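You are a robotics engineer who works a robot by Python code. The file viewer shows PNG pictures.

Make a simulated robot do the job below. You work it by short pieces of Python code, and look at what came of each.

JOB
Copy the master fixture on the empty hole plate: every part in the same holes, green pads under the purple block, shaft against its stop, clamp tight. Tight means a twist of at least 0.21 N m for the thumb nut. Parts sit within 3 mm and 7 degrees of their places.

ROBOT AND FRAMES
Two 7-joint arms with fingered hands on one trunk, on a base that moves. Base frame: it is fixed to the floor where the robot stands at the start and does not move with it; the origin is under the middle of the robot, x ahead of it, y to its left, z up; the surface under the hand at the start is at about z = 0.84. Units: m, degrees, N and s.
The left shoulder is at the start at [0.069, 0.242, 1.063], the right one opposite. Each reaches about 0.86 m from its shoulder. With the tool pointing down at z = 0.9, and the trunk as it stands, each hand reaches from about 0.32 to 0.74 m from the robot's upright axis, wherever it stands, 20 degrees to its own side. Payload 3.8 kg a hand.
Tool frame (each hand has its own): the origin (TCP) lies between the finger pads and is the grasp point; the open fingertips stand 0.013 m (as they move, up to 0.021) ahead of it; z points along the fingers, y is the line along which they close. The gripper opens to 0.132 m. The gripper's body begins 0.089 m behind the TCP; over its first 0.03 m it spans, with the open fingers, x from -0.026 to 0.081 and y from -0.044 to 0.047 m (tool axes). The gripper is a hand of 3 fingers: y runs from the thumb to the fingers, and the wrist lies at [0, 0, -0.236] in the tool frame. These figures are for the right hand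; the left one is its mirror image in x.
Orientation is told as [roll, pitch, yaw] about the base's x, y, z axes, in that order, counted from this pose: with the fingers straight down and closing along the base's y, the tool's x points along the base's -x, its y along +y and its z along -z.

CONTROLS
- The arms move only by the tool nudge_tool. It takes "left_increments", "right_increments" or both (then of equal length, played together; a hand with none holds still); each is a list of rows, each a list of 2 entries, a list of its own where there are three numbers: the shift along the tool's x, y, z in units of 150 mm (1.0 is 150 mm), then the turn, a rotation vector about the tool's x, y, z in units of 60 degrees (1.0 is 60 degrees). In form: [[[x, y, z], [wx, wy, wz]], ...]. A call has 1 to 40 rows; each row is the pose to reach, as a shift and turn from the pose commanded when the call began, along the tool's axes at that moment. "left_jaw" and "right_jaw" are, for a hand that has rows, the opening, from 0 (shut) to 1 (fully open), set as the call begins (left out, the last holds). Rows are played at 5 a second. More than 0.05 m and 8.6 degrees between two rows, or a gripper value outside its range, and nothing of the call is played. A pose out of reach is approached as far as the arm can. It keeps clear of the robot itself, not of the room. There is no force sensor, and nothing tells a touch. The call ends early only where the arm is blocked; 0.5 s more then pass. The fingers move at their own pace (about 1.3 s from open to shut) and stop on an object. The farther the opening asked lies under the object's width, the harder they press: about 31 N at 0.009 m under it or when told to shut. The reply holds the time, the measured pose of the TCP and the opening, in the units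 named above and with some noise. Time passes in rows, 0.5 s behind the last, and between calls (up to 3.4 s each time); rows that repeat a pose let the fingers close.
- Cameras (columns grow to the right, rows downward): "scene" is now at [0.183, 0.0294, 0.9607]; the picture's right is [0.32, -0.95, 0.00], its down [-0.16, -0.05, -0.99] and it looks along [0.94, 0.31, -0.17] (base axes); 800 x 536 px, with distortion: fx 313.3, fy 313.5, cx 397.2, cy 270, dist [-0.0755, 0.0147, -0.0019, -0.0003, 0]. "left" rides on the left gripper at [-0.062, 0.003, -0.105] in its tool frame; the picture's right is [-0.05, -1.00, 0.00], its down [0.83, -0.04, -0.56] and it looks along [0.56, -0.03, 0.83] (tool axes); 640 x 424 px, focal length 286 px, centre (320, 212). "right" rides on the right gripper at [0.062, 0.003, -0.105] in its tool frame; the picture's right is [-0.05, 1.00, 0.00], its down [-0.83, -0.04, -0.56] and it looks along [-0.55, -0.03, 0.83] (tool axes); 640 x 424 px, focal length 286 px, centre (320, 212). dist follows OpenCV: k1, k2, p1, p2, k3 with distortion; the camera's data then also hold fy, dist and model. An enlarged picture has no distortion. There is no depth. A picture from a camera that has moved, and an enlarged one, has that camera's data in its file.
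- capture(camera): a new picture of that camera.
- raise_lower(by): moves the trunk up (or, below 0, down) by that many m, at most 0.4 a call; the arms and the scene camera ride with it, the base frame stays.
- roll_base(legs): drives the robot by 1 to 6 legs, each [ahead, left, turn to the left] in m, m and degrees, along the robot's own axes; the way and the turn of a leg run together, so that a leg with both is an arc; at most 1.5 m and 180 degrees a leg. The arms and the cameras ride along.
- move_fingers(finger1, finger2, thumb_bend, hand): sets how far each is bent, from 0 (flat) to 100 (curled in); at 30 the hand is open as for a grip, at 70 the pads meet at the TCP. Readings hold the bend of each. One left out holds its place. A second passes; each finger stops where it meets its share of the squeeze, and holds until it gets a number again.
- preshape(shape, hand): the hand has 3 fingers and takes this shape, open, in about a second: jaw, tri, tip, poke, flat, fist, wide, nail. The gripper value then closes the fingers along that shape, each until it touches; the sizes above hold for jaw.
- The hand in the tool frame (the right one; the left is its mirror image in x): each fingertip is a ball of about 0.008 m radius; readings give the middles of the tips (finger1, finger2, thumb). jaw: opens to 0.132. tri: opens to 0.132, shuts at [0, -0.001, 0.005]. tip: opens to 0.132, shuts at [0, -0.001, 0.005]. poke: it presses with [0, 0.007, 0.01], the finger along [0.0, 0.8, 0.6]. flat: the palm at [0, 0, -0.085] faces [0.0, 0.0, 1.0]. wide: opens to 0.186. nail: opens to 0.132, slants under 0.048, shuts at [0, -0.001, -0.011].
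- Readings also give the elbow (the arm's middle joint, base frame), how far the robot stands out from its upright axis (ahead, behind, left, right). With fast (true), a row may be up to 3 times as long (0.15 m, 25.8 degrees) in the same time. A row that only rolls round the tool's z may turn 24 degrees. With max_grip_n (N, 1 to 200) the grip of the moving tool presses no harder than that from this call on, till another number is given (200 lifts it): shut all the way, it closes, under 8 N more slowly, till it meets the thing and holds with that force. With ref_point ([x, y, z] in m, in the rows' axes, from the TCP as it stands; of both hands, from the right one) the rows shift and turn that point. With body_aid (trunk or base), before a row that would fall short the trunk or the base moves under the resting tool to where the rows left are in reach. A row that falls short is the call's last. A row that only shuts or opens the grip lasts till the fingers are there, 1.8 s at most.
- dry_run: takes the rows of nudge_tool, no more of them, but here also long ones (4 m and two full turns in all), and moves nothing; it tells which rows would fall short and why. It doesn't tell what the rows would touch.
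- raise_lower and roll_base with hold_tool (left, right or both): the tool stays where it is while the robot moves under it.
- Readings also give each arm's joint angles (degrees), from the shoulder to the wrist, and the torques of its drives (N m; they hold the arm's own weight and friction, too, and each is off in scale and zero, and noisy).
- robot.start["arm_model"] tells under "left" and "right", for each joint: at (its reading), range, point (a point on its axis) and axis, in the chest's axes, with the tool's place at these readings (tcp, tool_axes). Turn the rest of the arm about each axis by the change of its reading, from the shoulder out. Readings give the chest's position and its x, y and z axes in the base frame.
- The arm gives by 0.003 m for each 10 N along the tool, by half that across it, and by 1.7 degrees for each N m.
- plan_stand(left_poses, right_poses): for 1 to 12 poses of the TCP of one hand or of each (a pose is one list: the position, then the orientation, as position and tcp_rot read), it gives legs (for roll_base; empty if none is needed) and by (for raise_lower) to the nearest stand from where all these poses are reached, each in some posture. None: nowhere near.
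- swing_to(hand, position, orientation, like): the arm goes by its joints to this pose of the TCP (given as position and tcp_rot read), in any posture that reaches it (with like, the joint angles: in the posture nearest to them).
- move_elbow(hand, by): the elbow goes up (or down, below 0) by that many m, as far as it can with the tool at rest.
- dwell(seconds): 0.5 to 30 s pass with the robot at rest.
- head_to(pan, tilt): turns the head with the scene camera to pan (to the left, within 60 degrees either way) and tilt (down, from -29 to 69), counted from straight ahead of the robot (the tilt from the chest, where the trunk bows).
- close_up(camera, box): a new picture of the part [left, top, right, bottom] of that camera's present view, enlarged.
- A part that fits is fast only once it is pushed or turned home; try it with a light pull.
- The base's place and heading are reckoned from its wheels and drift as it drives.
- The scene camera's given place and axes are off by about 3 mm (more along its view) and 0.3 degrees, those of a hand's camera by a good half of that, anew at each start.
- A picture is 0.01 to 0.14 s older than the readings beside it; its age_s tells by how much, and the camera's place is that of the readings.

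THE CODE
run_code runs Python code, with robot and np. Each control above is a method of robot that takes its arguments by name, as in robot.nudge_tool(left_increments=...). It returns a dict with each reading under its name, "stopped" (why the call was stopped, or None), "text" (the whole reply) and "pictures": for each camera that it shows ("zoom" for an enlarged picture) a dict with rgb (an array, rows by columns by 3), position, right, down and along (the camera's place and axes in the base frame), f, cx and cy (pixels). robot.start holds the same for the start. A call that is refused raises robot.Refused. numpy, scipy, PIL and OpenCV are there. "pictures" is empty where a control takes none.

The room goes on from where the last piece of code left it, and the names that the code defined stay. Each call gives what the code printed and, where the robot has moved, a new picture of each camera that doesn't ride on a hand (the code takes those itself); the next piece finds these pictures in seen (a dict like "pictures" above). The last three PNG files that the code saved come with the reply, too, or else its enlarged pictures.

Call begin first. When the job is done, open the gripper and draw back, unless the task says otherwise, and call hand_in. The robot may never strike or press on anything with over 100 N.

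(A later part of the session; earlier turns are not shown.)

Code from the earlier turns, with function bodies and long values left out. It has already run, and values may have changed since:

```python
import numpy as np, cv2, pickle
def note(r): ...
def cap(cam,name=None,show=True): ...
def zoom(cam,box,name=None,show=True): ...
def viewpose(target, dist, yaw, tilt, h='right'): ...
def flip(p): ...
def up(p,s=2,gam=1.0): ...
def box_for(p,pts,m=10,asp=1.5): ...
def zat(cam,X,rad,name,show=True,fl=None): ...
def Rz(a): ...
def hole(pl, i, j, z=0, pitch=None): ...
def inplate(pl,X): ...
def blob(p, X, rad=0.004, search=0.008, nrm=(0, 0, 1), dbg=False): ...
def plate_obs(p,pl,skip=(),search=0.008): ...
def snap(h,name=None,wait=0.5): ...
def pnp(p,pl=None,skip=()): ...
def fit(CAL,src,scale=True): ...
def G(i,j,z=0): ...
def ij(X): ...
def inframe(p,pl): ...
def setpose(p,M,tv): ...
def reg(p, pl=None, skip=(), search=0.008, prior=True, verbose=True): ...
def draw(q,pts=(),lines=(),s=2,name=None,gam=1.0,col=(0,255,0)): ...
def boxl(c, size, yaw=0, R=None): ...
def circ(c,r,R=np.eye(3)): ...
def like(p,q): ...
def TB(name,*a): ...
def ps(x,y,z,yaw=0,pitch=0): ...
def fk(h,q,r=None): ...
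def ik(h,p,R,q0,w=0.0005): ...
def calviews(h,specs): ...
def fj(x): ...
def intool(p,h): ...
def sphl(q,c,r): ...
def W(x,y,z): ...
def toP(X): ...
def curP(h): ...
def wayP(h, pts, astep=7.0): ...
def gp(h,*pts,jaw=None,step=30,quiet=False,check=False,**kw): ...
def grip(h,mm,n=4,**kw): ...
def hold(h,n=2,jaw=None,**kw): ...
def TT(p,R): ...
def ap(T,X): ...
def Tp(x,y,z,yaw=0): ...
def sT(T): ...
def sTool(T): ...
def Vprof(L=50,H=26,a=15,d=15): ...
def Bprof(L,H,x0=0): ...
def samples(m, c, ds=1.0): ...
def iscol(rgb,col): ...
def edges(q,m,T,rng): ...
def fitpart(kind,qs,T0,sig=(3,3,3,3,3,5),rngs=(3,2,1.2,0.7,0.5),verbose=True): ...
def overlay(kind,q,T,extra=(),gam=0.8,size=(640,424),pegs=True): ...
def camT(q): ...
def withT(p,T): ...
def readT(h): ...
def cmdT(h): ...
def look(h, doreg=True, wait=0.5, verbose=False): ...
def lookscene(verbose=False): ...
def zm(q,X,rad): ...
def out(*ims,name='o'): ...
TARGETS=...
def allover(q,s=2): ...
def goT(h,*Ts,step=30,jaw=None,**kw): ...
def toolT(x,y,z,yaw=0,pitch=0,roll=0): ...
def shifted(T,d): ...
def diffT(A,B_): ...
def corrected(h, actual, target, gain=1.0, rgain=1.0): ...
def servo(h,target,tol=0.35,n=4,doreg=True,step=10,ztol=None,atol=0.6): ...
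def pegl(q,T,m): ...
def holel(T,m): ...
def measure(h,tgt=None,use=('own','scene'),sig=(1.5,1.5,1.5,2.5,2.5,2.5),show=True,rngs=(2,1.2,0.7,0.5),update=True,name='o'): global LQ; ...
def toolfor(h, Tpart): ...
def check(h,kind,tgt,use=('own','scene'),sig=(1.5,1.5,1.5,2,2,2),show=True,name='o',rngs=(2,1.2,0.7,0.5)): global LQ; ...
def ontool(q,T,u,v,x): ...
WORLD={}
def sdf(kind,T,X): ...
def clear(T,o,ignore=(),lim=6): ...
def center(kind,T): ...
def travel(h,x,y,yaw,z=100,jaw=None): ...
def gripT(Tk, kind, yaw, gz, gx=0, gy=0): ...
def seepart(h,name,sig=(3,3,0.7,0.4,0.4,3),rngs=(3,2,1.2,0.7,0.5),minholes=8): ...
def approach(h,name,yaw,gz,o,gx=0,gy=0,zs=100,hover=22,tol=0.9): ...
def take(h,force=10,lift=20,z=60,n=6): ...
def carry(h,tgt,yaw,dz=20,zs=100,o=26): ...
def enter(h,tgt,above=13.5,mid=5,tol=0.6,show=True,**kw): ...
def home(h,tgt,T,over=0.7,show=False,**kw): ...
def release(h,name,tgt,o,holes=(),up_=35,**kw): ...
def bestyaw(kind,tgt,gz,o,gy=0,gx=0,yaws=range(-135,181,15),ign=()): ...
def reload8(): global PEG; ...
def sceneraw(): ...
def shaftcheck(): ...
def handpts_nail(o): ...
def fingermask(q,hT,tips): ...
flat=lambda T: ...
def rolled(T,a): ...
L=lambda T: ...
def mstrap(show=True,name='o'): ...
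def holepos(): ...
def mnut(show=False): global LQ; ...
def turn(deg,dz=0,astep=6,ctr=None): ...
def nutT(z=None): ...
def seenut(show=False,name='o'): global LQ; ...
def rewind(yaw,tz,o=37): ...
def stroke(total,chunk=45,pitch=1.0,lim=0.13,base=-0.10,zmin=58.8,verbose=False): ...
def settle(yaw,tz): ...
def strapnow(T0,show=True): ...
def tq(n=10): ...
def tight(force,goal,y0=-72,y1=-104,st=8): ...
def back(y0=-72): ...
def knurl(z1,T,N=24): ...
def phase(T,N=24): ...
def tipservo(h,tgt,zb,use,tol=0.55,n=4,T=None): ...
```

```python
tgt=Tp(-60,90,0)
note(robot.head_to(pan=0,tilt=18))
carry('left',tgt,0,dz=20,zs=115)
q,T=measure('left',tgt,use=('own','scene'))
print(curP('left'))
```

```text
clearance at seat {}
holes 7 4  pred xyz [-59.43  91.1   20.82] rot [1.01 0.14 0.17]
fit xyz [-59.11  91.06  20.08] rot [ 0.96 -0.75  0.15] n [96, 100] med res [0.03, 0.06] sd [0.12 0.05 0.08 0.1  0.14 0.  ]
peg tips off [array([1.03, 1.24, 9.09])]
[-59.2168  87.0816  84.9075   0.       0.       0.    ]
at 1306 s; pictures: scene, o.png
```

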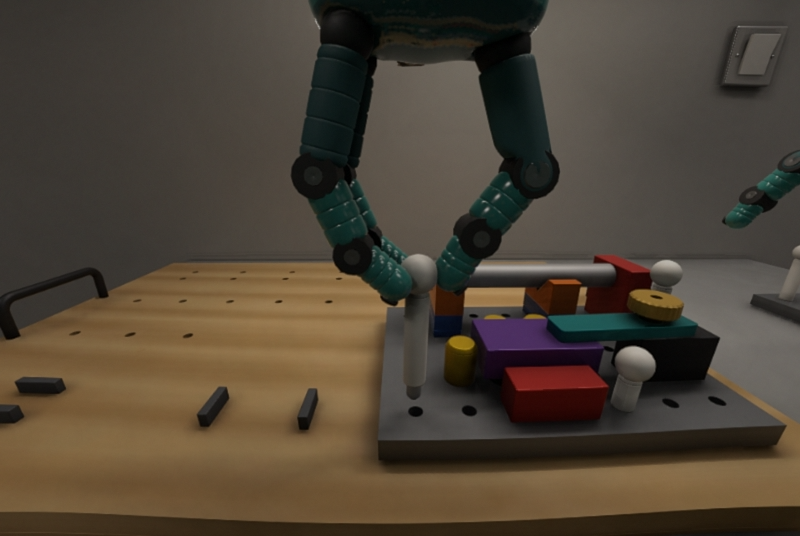

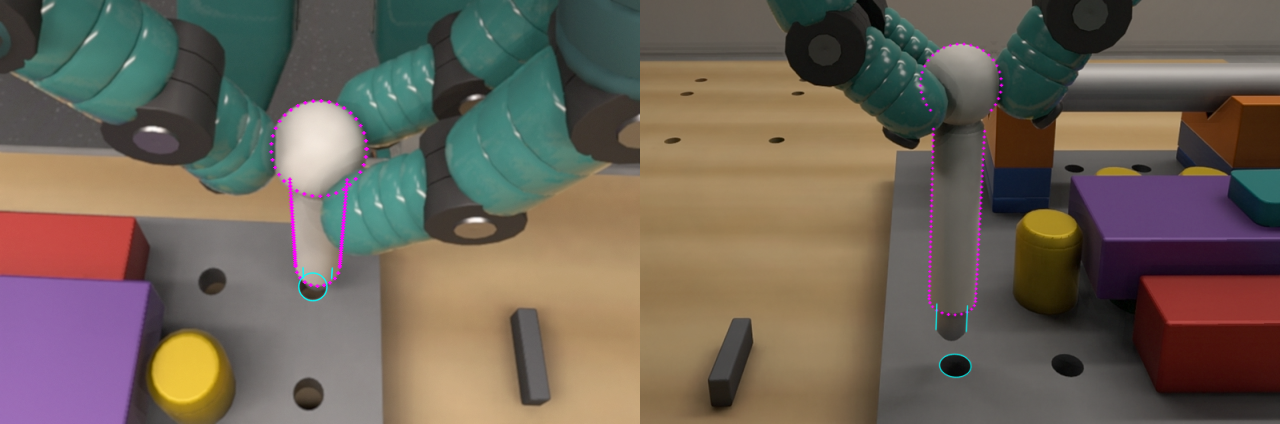

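```python
T,tip=tipservo('left',tgt,13,('own','scene'),T=T)
print(tip)
c=cmdT('left')
goT('left',shifted(c,[0,0,-8]),step=1.6)
q,T=measure('left',tgt,use=('own','scene'))
print(curP('left'))
```

```text
holes 7 0  pred xyz [-59.82  89.71  13.02] rot [ 0.93 -0.74  0.15]
fit xyz [-59.03  90.23  13.39] rot [ 1.73 -1.32  0.14] n [99, 91] med res [0.19, 0.17] sd [0.18 0.06 0.11 0.11 0.21 0.  ]
peg tips off [array([1.23, 0.57, 2.4 ])]
holes 7 0  pred xyz [-60.    90.26  13.32] rot [ 1.71 -1.35  0.15]
fit xyz [-59.93  90.27  13.35] rot [ 1.71 -1.4   0.15] n [98, 92] med res [0.19, 0.15] sd [0.2  0.06 0.13 0.11 0.22 0.  ]
peg tips off [array([0.33, 0.6 , 2.36])]
[0.2842 0.5361 4.3581]
holes 7 0  pred xyz [-60.9   89.48   4.41] rot [ 1.77 -1.35  0.14]
fit xyz [-59.04  89.73   4.3 ] rot [ 1.89 -3.28  0.08] n [102, 86] med res [0.11, 0.1] sd [0.21 0.06 0.11 0.12 0.22 0.  ]
peg tips off [array([ 1.59,  0.09, -6.68])]
[-61.0741  85.6239  69.4337   0.       0.       0.    ]
at 1310 s; pictures: scene, o.png
```

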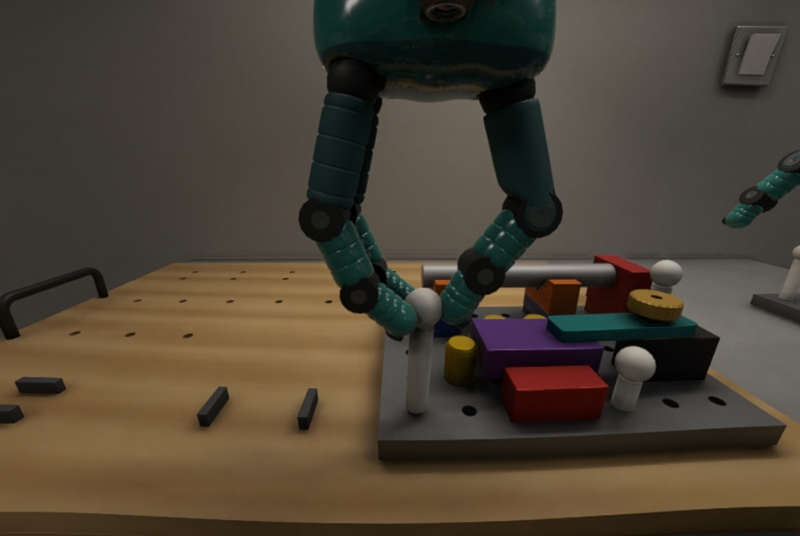

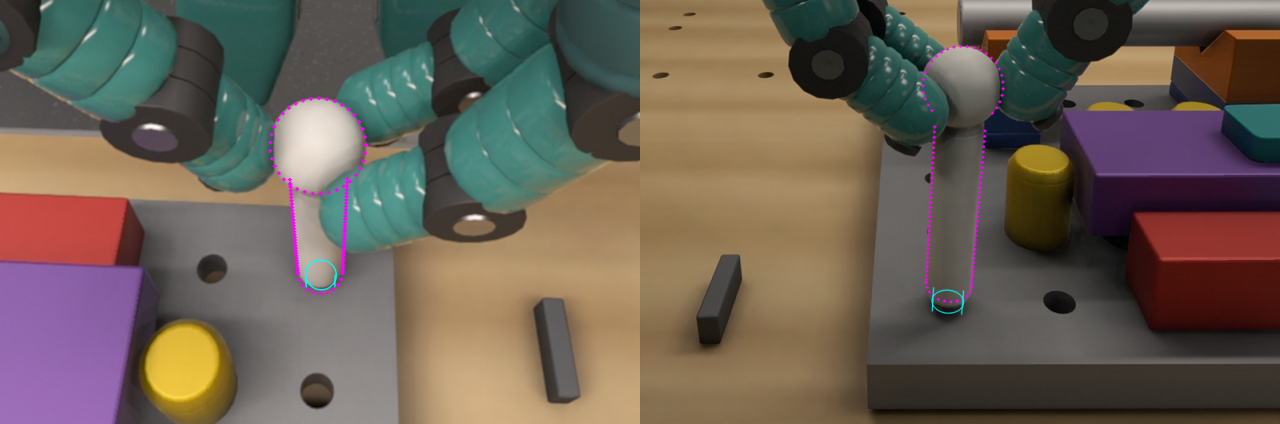

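```python
goT('left',shifted(cmdT('left'),[2.2,2.1,0]),step=1.5)
q,T=measure('left',tgt,use=('own','scene'),show=False)
goT('left',shifted(cmdT('left'),[0,0,-min(T[2,3]*1000,4.6)]),step=1.3)
q,T=measure('left',tgt,use=('own','scene'))
print(curP('left'))
```

```text
holes 7 0  pred xyz [-57.08  91.65   4.13] rot [ 1.8  -3.31  0.09]
fit xyz [-58.2   90.42   4.12] rot [ 0.7  -2.26  0.12] n [100, 92] med res [0.1, 0.12] sd [0.25 0.06 0.11 0.13 0.25 0.  ]
peg tips off [array([ 2.23,  0.56, -6.87])]
holes 7 0  pred xyz [-58.17  91.68   0.19] rot [ 0.65 -2.3   0.1 ]
fit xyz [-59.79  90.65   0.23] rot [-0.63 -0.75  0.1 ] n [101, 88] med res [0.41, 0.04] sd [0.22 0.07 0.09 0.16 0.23 0.  ]
peg tips off [array([  0.36,   0.52, -10.77])]
[-58.8741  87.7239  65.3117   0.       0.       0.    ]
at 1313 s; pictures: scene, o.png
```

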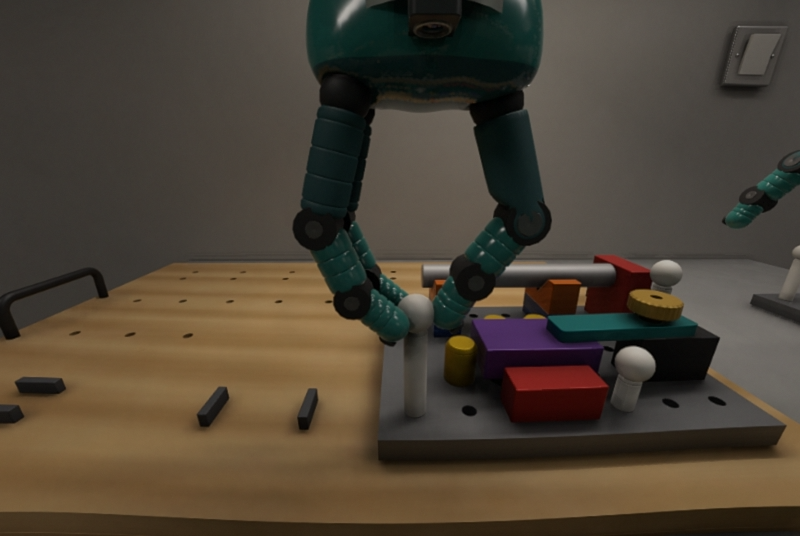

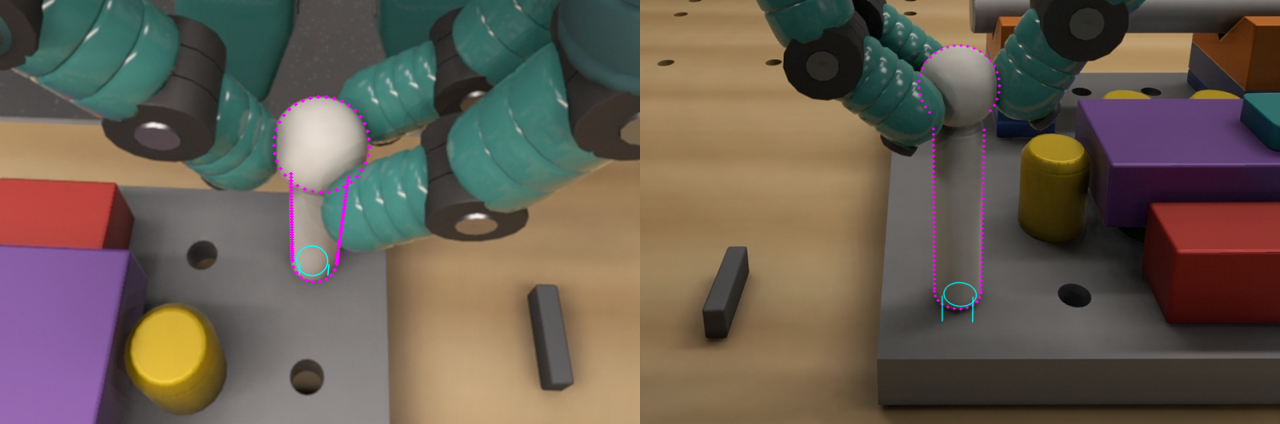

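```python
release('left','wt2',tgt,26,[(0,0)],up_=50,use=('own','scene'))
print(curP('left'))
```

```text
opening 26.7 tips [[-12.6, 20.5, 4.7], [11.8, 21.0, 5.5], [-0.4, -22.2, 3.8]]
fit xyz [-60.32  90.2   -0.38] rot [-0.15  0.37 -0.  ] n [162, 129] med res [0.14, 0.37] sd [0.17 0.06 0.1  0.09 0.18 0.  ]
  off target [-0.32  0.2  -0.38] [-0.15  0.37  0.  ]
[-58.8741  87.7239 115.3117   0.       0.       0.    ]
at 1318 s; pictures: scene, o.png
```

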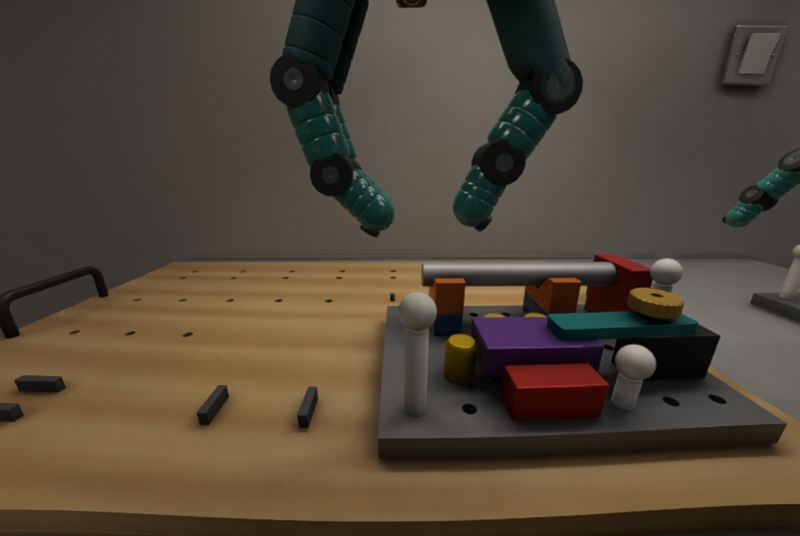

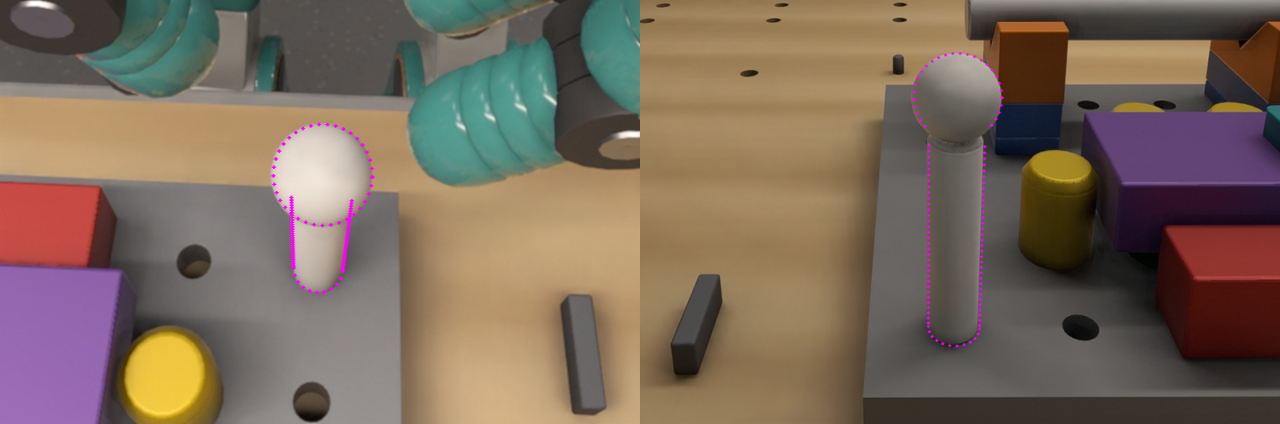

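```python
gp('right',(0,-240,150,90),step=25,check=True)
gp('left',(-30,80,135,0),step=25,check=True,jaw=1.0)
gp('left',(60,0,135,0),step=25,check=True)
q=look('left')
print([k for k in q.keys()] if isinstance(q,dict) else type(q))
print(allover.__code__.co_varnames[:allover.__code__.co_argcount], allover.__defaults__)
print(TARGETS.keys() if isinstance(TARGETS,dict) else [t[0] for t in TARGETS])
z=zm(q,np.array([0,0,0.02]),0.125)
im=allover(z)
print(type(im))
```

```text
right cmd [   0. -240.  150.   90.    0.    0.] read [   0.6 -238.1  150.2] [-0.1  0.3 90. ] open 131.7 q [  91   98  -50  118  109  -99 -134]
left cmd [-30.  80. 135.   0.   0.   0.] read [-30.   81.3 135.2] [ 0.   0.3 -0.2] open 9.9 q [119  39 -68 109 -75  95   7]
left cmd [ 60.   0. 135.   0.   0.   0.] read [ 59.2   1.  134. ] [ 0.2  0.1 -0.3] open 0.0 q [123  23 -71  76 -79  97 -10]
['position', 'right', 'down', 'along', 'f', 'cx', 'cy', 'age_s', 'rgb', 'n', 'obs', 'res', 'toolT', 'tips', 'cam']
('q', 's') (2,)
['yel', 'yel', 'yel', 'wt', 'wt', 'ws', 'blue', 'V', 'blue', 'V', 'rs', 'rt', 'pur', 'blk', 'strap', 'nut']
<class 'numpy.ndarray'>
at 1322 s; pictures: scene, 2779_zoom.png
```

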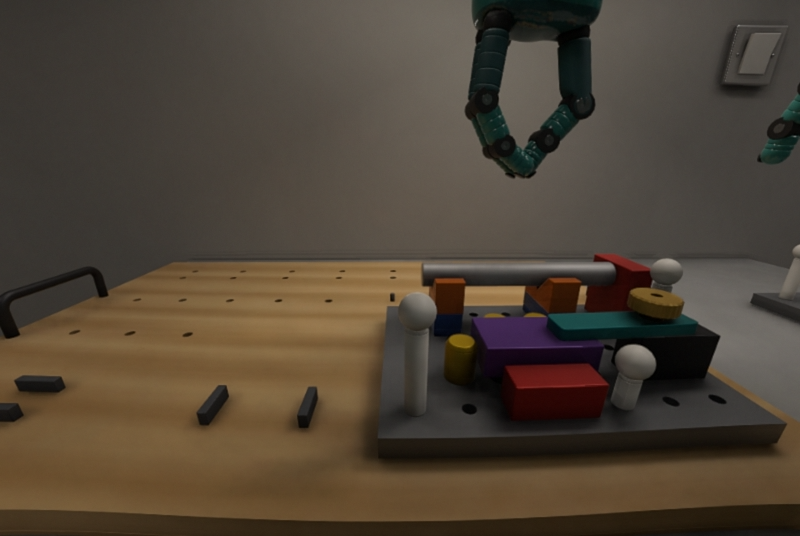

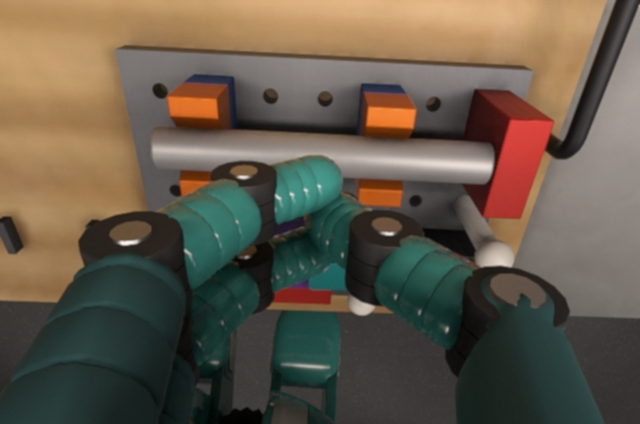

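```python
grip('left',131)
gp('left',(50,0,135,0),step=25,check=True)
q=look('left')
print('holes',q['n'],q['res'])
z=zm(q,np.array([0,0,0.02]),0.11)
im=allover(z)
from PIL import Image
Image.fromarray(im).save('all1.png')
print(im.shape)
```

```text
opening 130.0 tips [[-12.1, 73.9, 5.5], [12.0, 74.2, 5.4], [0.3, -73.9, 4.4]]
left cmd [ 50.   0. 135.   0.   0.   0.] read [ 49.6   0.3 135.3] [ 0.1 -0.2 -0.1] open 130.0 q [123  24 -71  79 -79  96  -8]
holes 6 [0.1074 0.4294 0.1317 0.3684 0.2573 0.2216]
(848, 1280, 3)
at 1325 s; pictures: scene, all1.png
```

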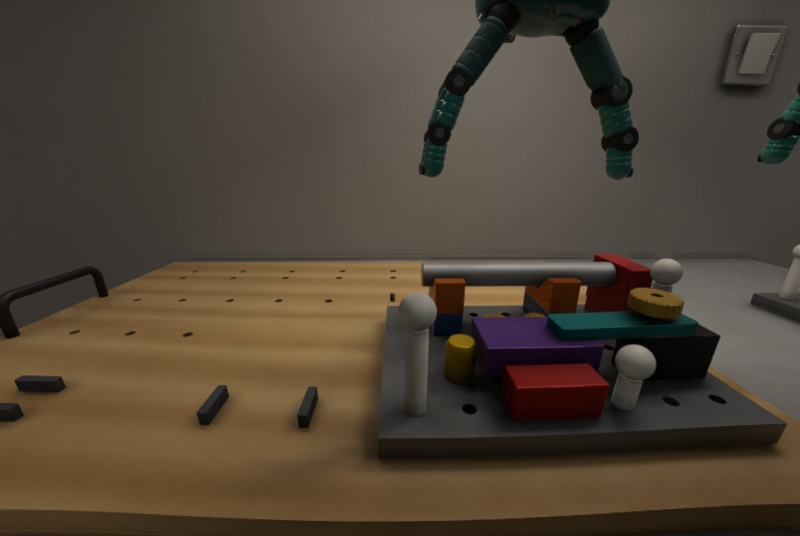

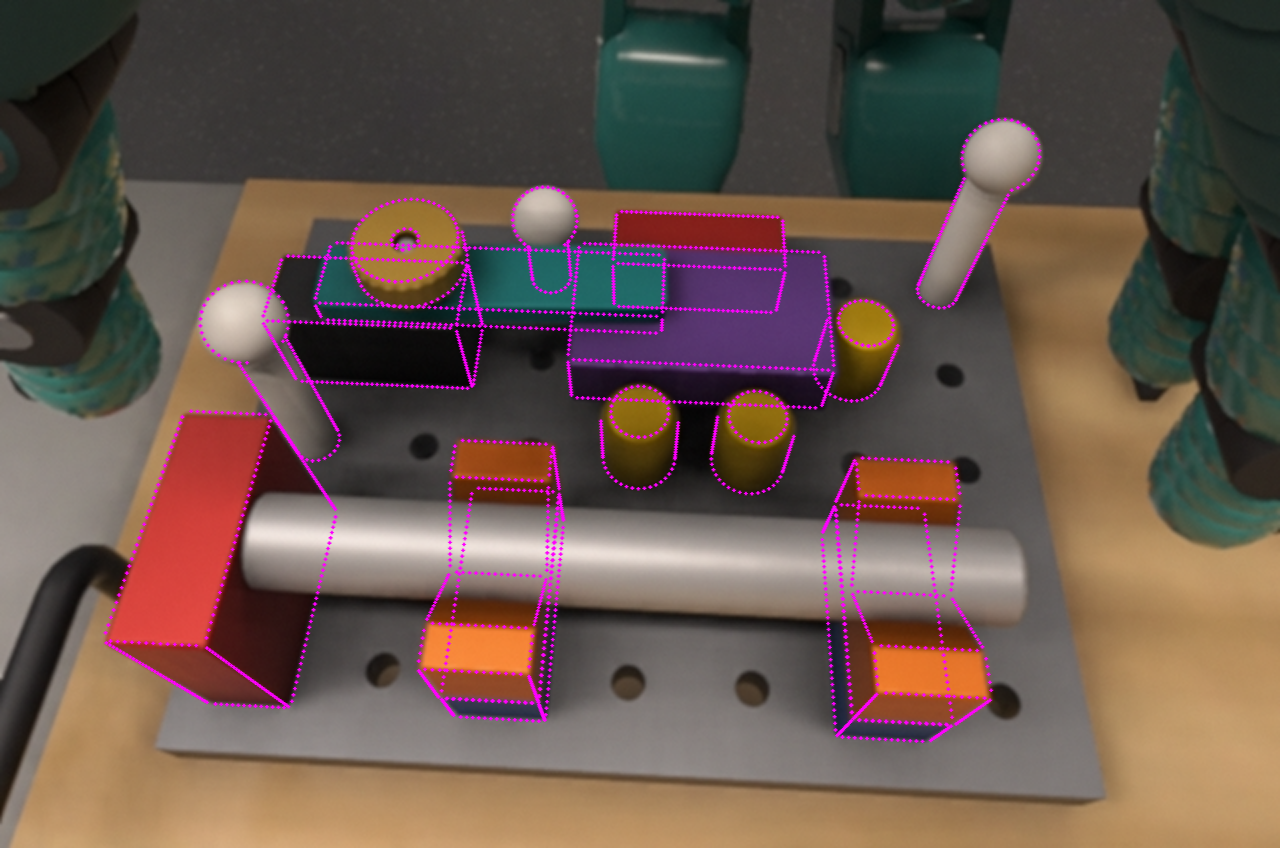

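```python
gp('left',(50,-79,125,0),step=25,check=True)
q=look('left')
print('holes',q['n'],q['res'], q['position'])
z1=zm(q,np.array([0.045,-0.08,0.05]),0.02)
z2=zm(q,np.array([-0.03,-0.04,0.035]),0.05)
s=lookscene()
z3=zm(s,np.array([0.045,-0.08,0.05]),0.03)
z4=zm(s,np.array([-0.03,-0.02,0.025]),0.05)
out(z1['rgb'],z2['rgb'],z3['rgb'],z4['rgb'])
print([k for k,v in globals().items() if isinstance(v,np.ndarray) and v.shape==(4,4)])
```

```text
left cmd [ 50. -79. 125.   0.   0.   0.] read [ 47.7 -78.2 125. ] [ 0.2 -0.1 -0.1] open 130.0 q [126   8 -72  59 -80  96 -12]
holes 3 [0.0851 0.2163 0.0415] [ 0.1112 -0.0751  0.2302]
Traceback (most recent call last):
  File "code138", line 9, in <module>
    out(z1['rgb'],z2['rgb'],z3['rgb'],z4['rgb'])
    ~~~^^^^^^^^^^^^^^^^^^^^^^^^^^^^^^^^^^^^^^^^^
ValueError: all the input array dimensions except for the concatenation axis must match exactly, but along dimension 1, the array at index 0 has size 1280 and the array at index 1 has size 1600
at 1327 s; pictures: scene, 2795_zoom.png, 2796_zoom.png, 2797_zoom.png
```

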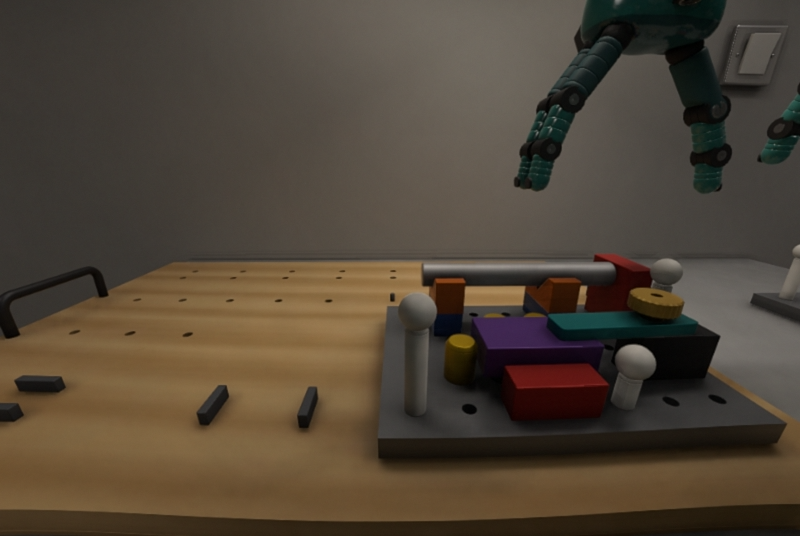

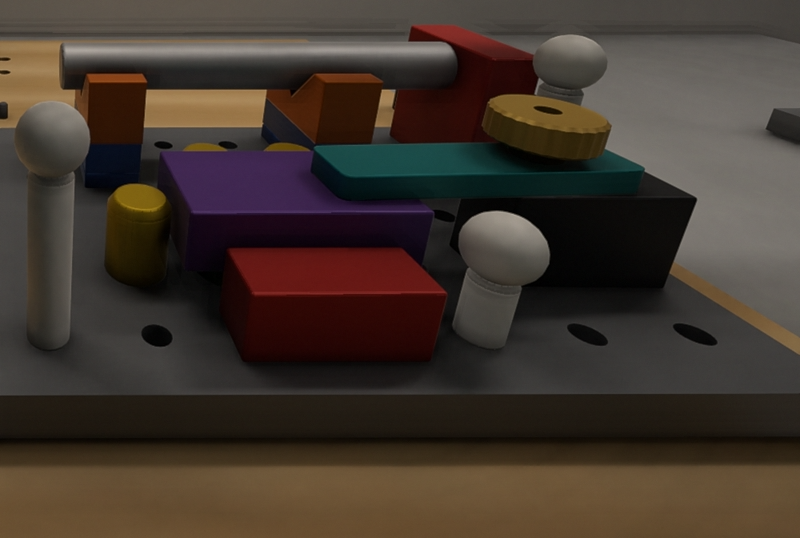

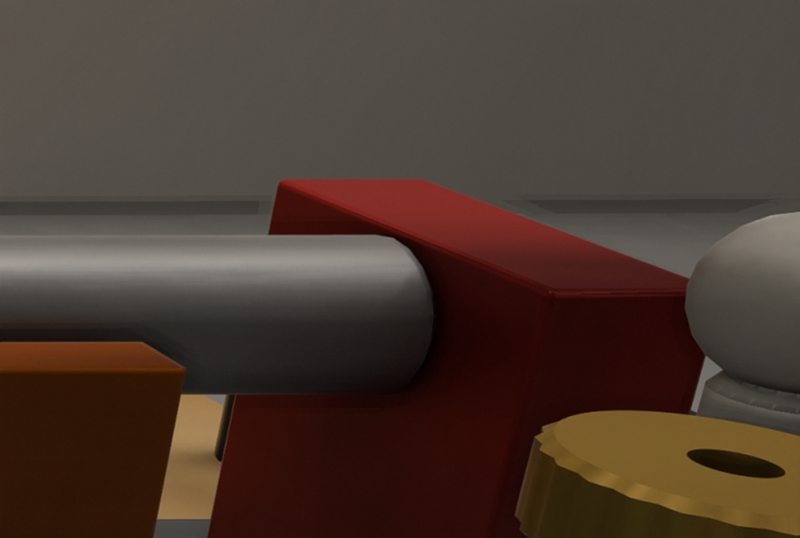

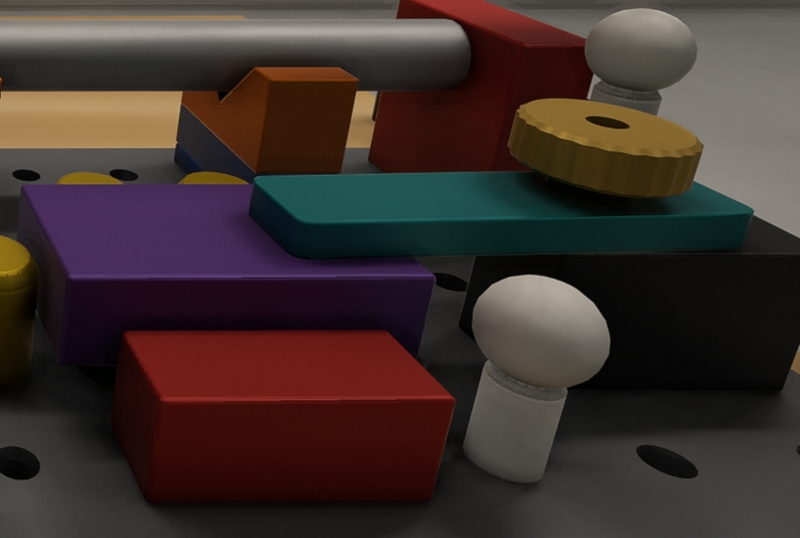

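```python
gp('left',(50,-85,110,0),step=10,check=True)
q=look('left')
print('holes',q['n'],q['res'], q['position'])
z1=zm(q,np.array([0.045,-0.08,0.05]),0.02)
z2=zm(q,np.array([-0.03,-0.04,0.035]),0.05)
out(z1['rgb'],z2['rgb'])
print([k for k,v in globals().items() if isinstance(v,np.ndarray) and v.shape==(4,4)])
```

```text
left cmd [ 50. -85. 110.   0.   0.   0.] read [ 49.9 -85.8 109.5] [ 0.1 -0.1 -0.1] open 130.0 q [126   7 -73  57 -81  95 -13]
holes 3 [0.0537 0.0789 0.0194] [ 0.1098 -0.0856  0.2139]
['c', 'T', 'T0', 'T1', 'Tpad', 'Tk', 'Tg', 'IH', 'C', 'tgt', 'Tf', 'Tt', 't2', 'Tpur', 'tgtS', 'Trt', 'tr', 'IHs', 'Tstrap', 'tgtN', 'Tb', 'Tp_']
at 1328 s; pictures: scene, o.png
```

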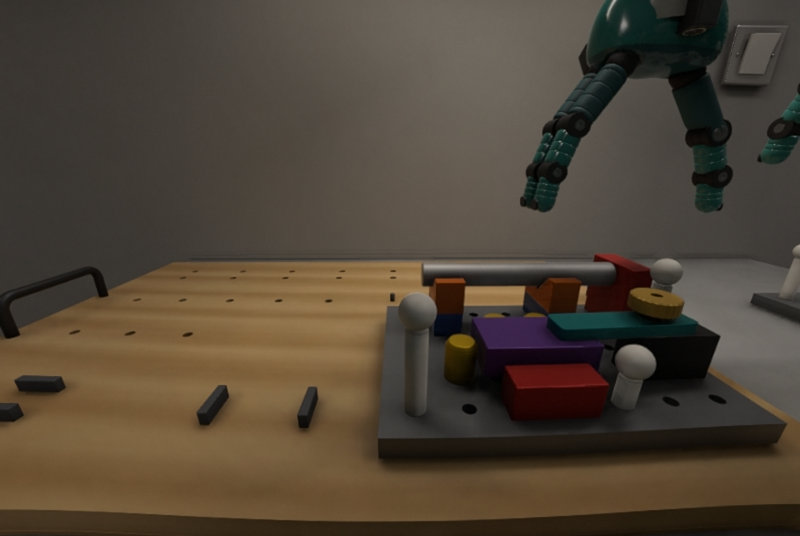

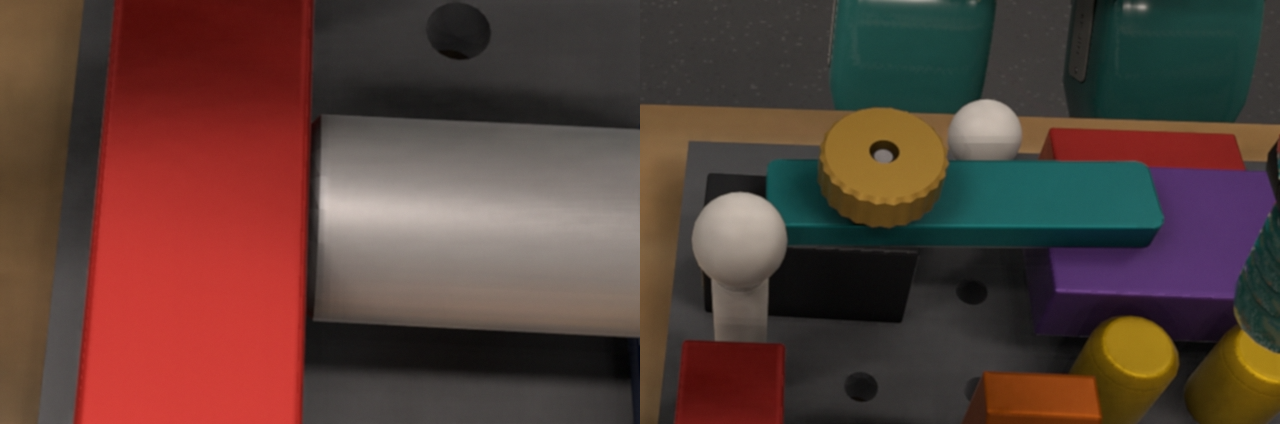

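```python
gp('left',(50,-60,160,0),step=20,check=True)
gp('left',(40,300,160,0),step=35,check=True)
ql=look('left')
note(robot.head_to(pan=-45,tilt=15))
r=robot.capture(camera='scene')['pictures']['scene']
rr=robot.capture(camera='right')['pictures']['right']
Image.fromarray(ql['rgb']).save('l.png');Image.fromarray(rr['rgb']).save('r.png')
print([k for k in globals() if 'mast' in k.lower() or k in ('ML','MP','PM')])
```

```text
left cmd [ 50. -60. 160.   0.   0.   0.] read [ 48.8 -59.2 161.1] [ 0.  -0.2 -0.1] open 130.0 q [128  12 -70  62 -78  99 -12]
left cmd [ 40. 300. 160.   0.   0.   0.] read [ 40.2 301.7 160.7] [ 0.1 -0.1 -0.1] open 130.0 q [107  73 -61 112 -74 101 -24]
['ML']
at 1334 s; pictures: scene, l.png, r.png
```

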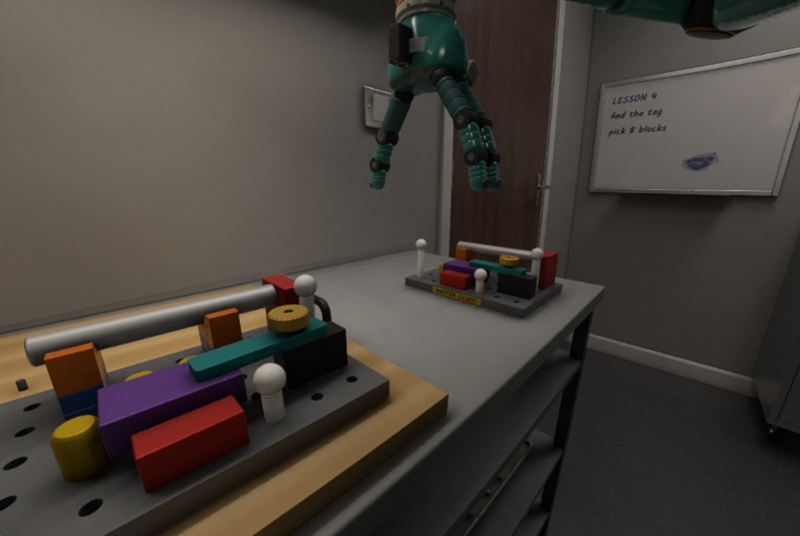

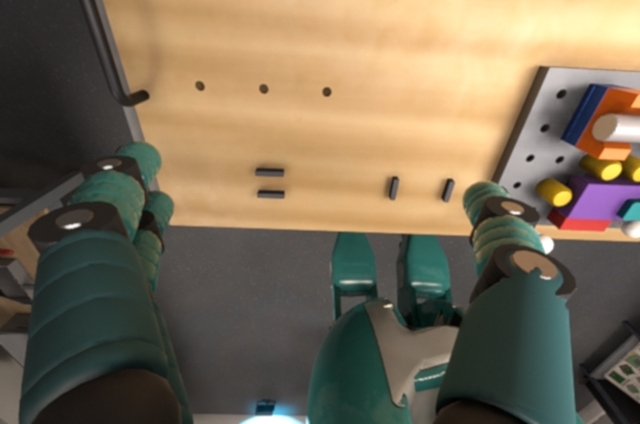

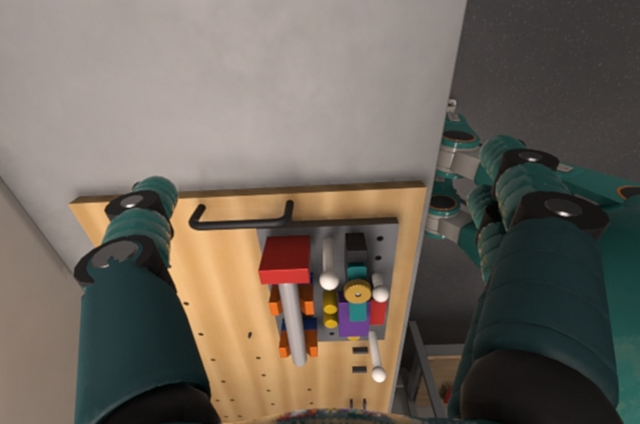

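```python
a=robot.close_up(camera='scene',box=[395,215,575,335])['pictures']['zoom']['rgb']
note(robot.head_to(pan=-15,tilt=18))
b=robot.close_up(camera='scene',box=[270,220,680,495])['pictures']['zoom']['rgb']
Image.fromarray(a).save('m.png');Image.fromarray(b).save('c.png')
t=robot.dwell(seconds=1.0)
print(t['left_position'],t['left_opening'],t['right_position'],t['right_opening'])
```

```text
[0.4712, 0.263, 1.0343] 0.13 [0.5007, -0.2787, 1.0239] 0.1317
at 1336 s; pictures: scene, m.png, c.png
```

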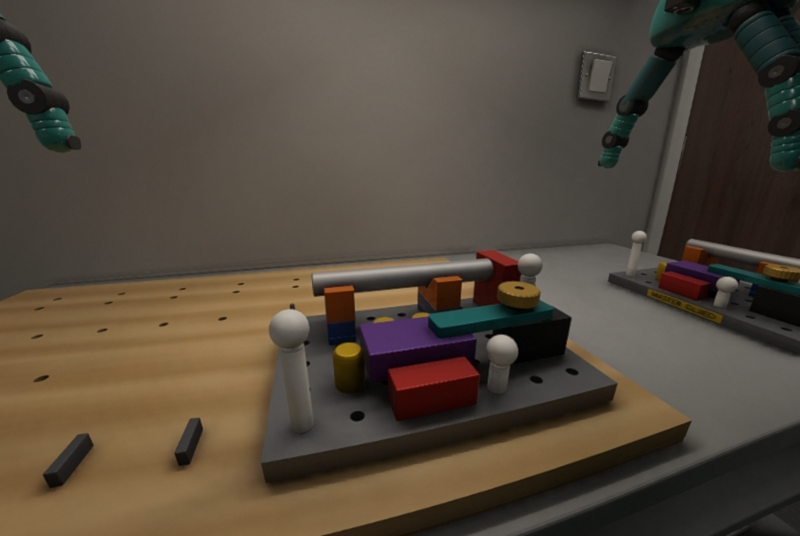

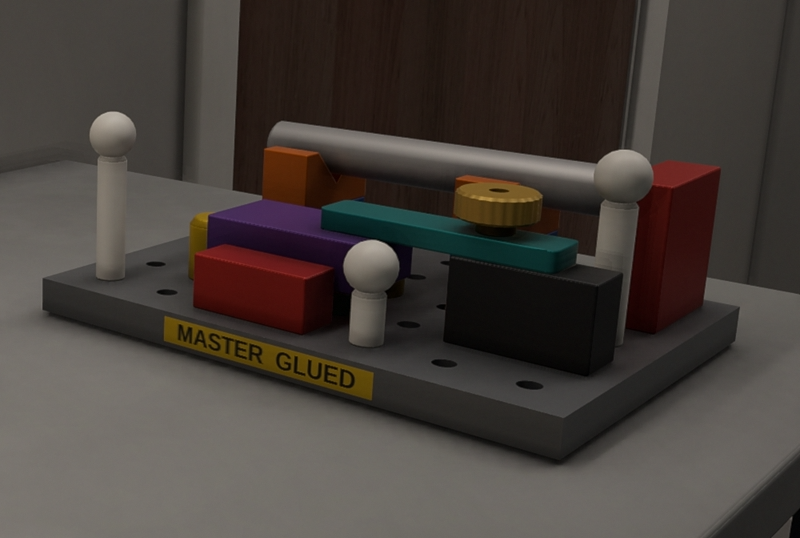

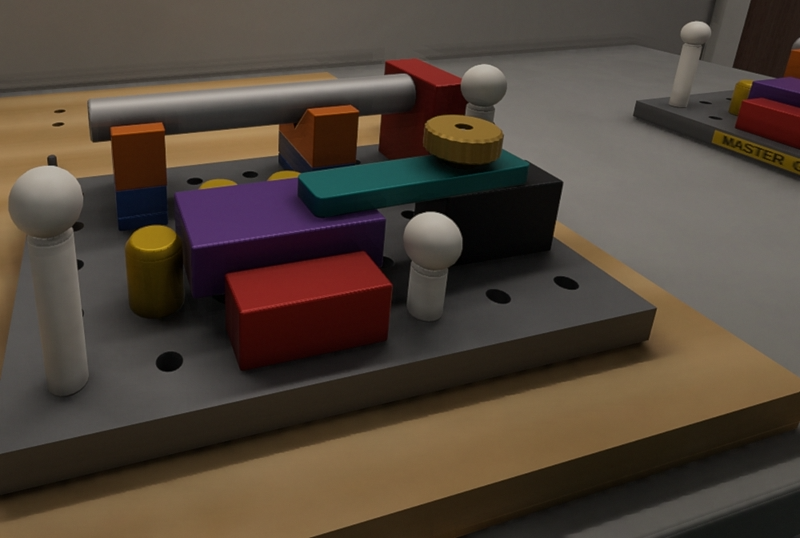

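Request:
hand_in()

```text
Handed in.
```

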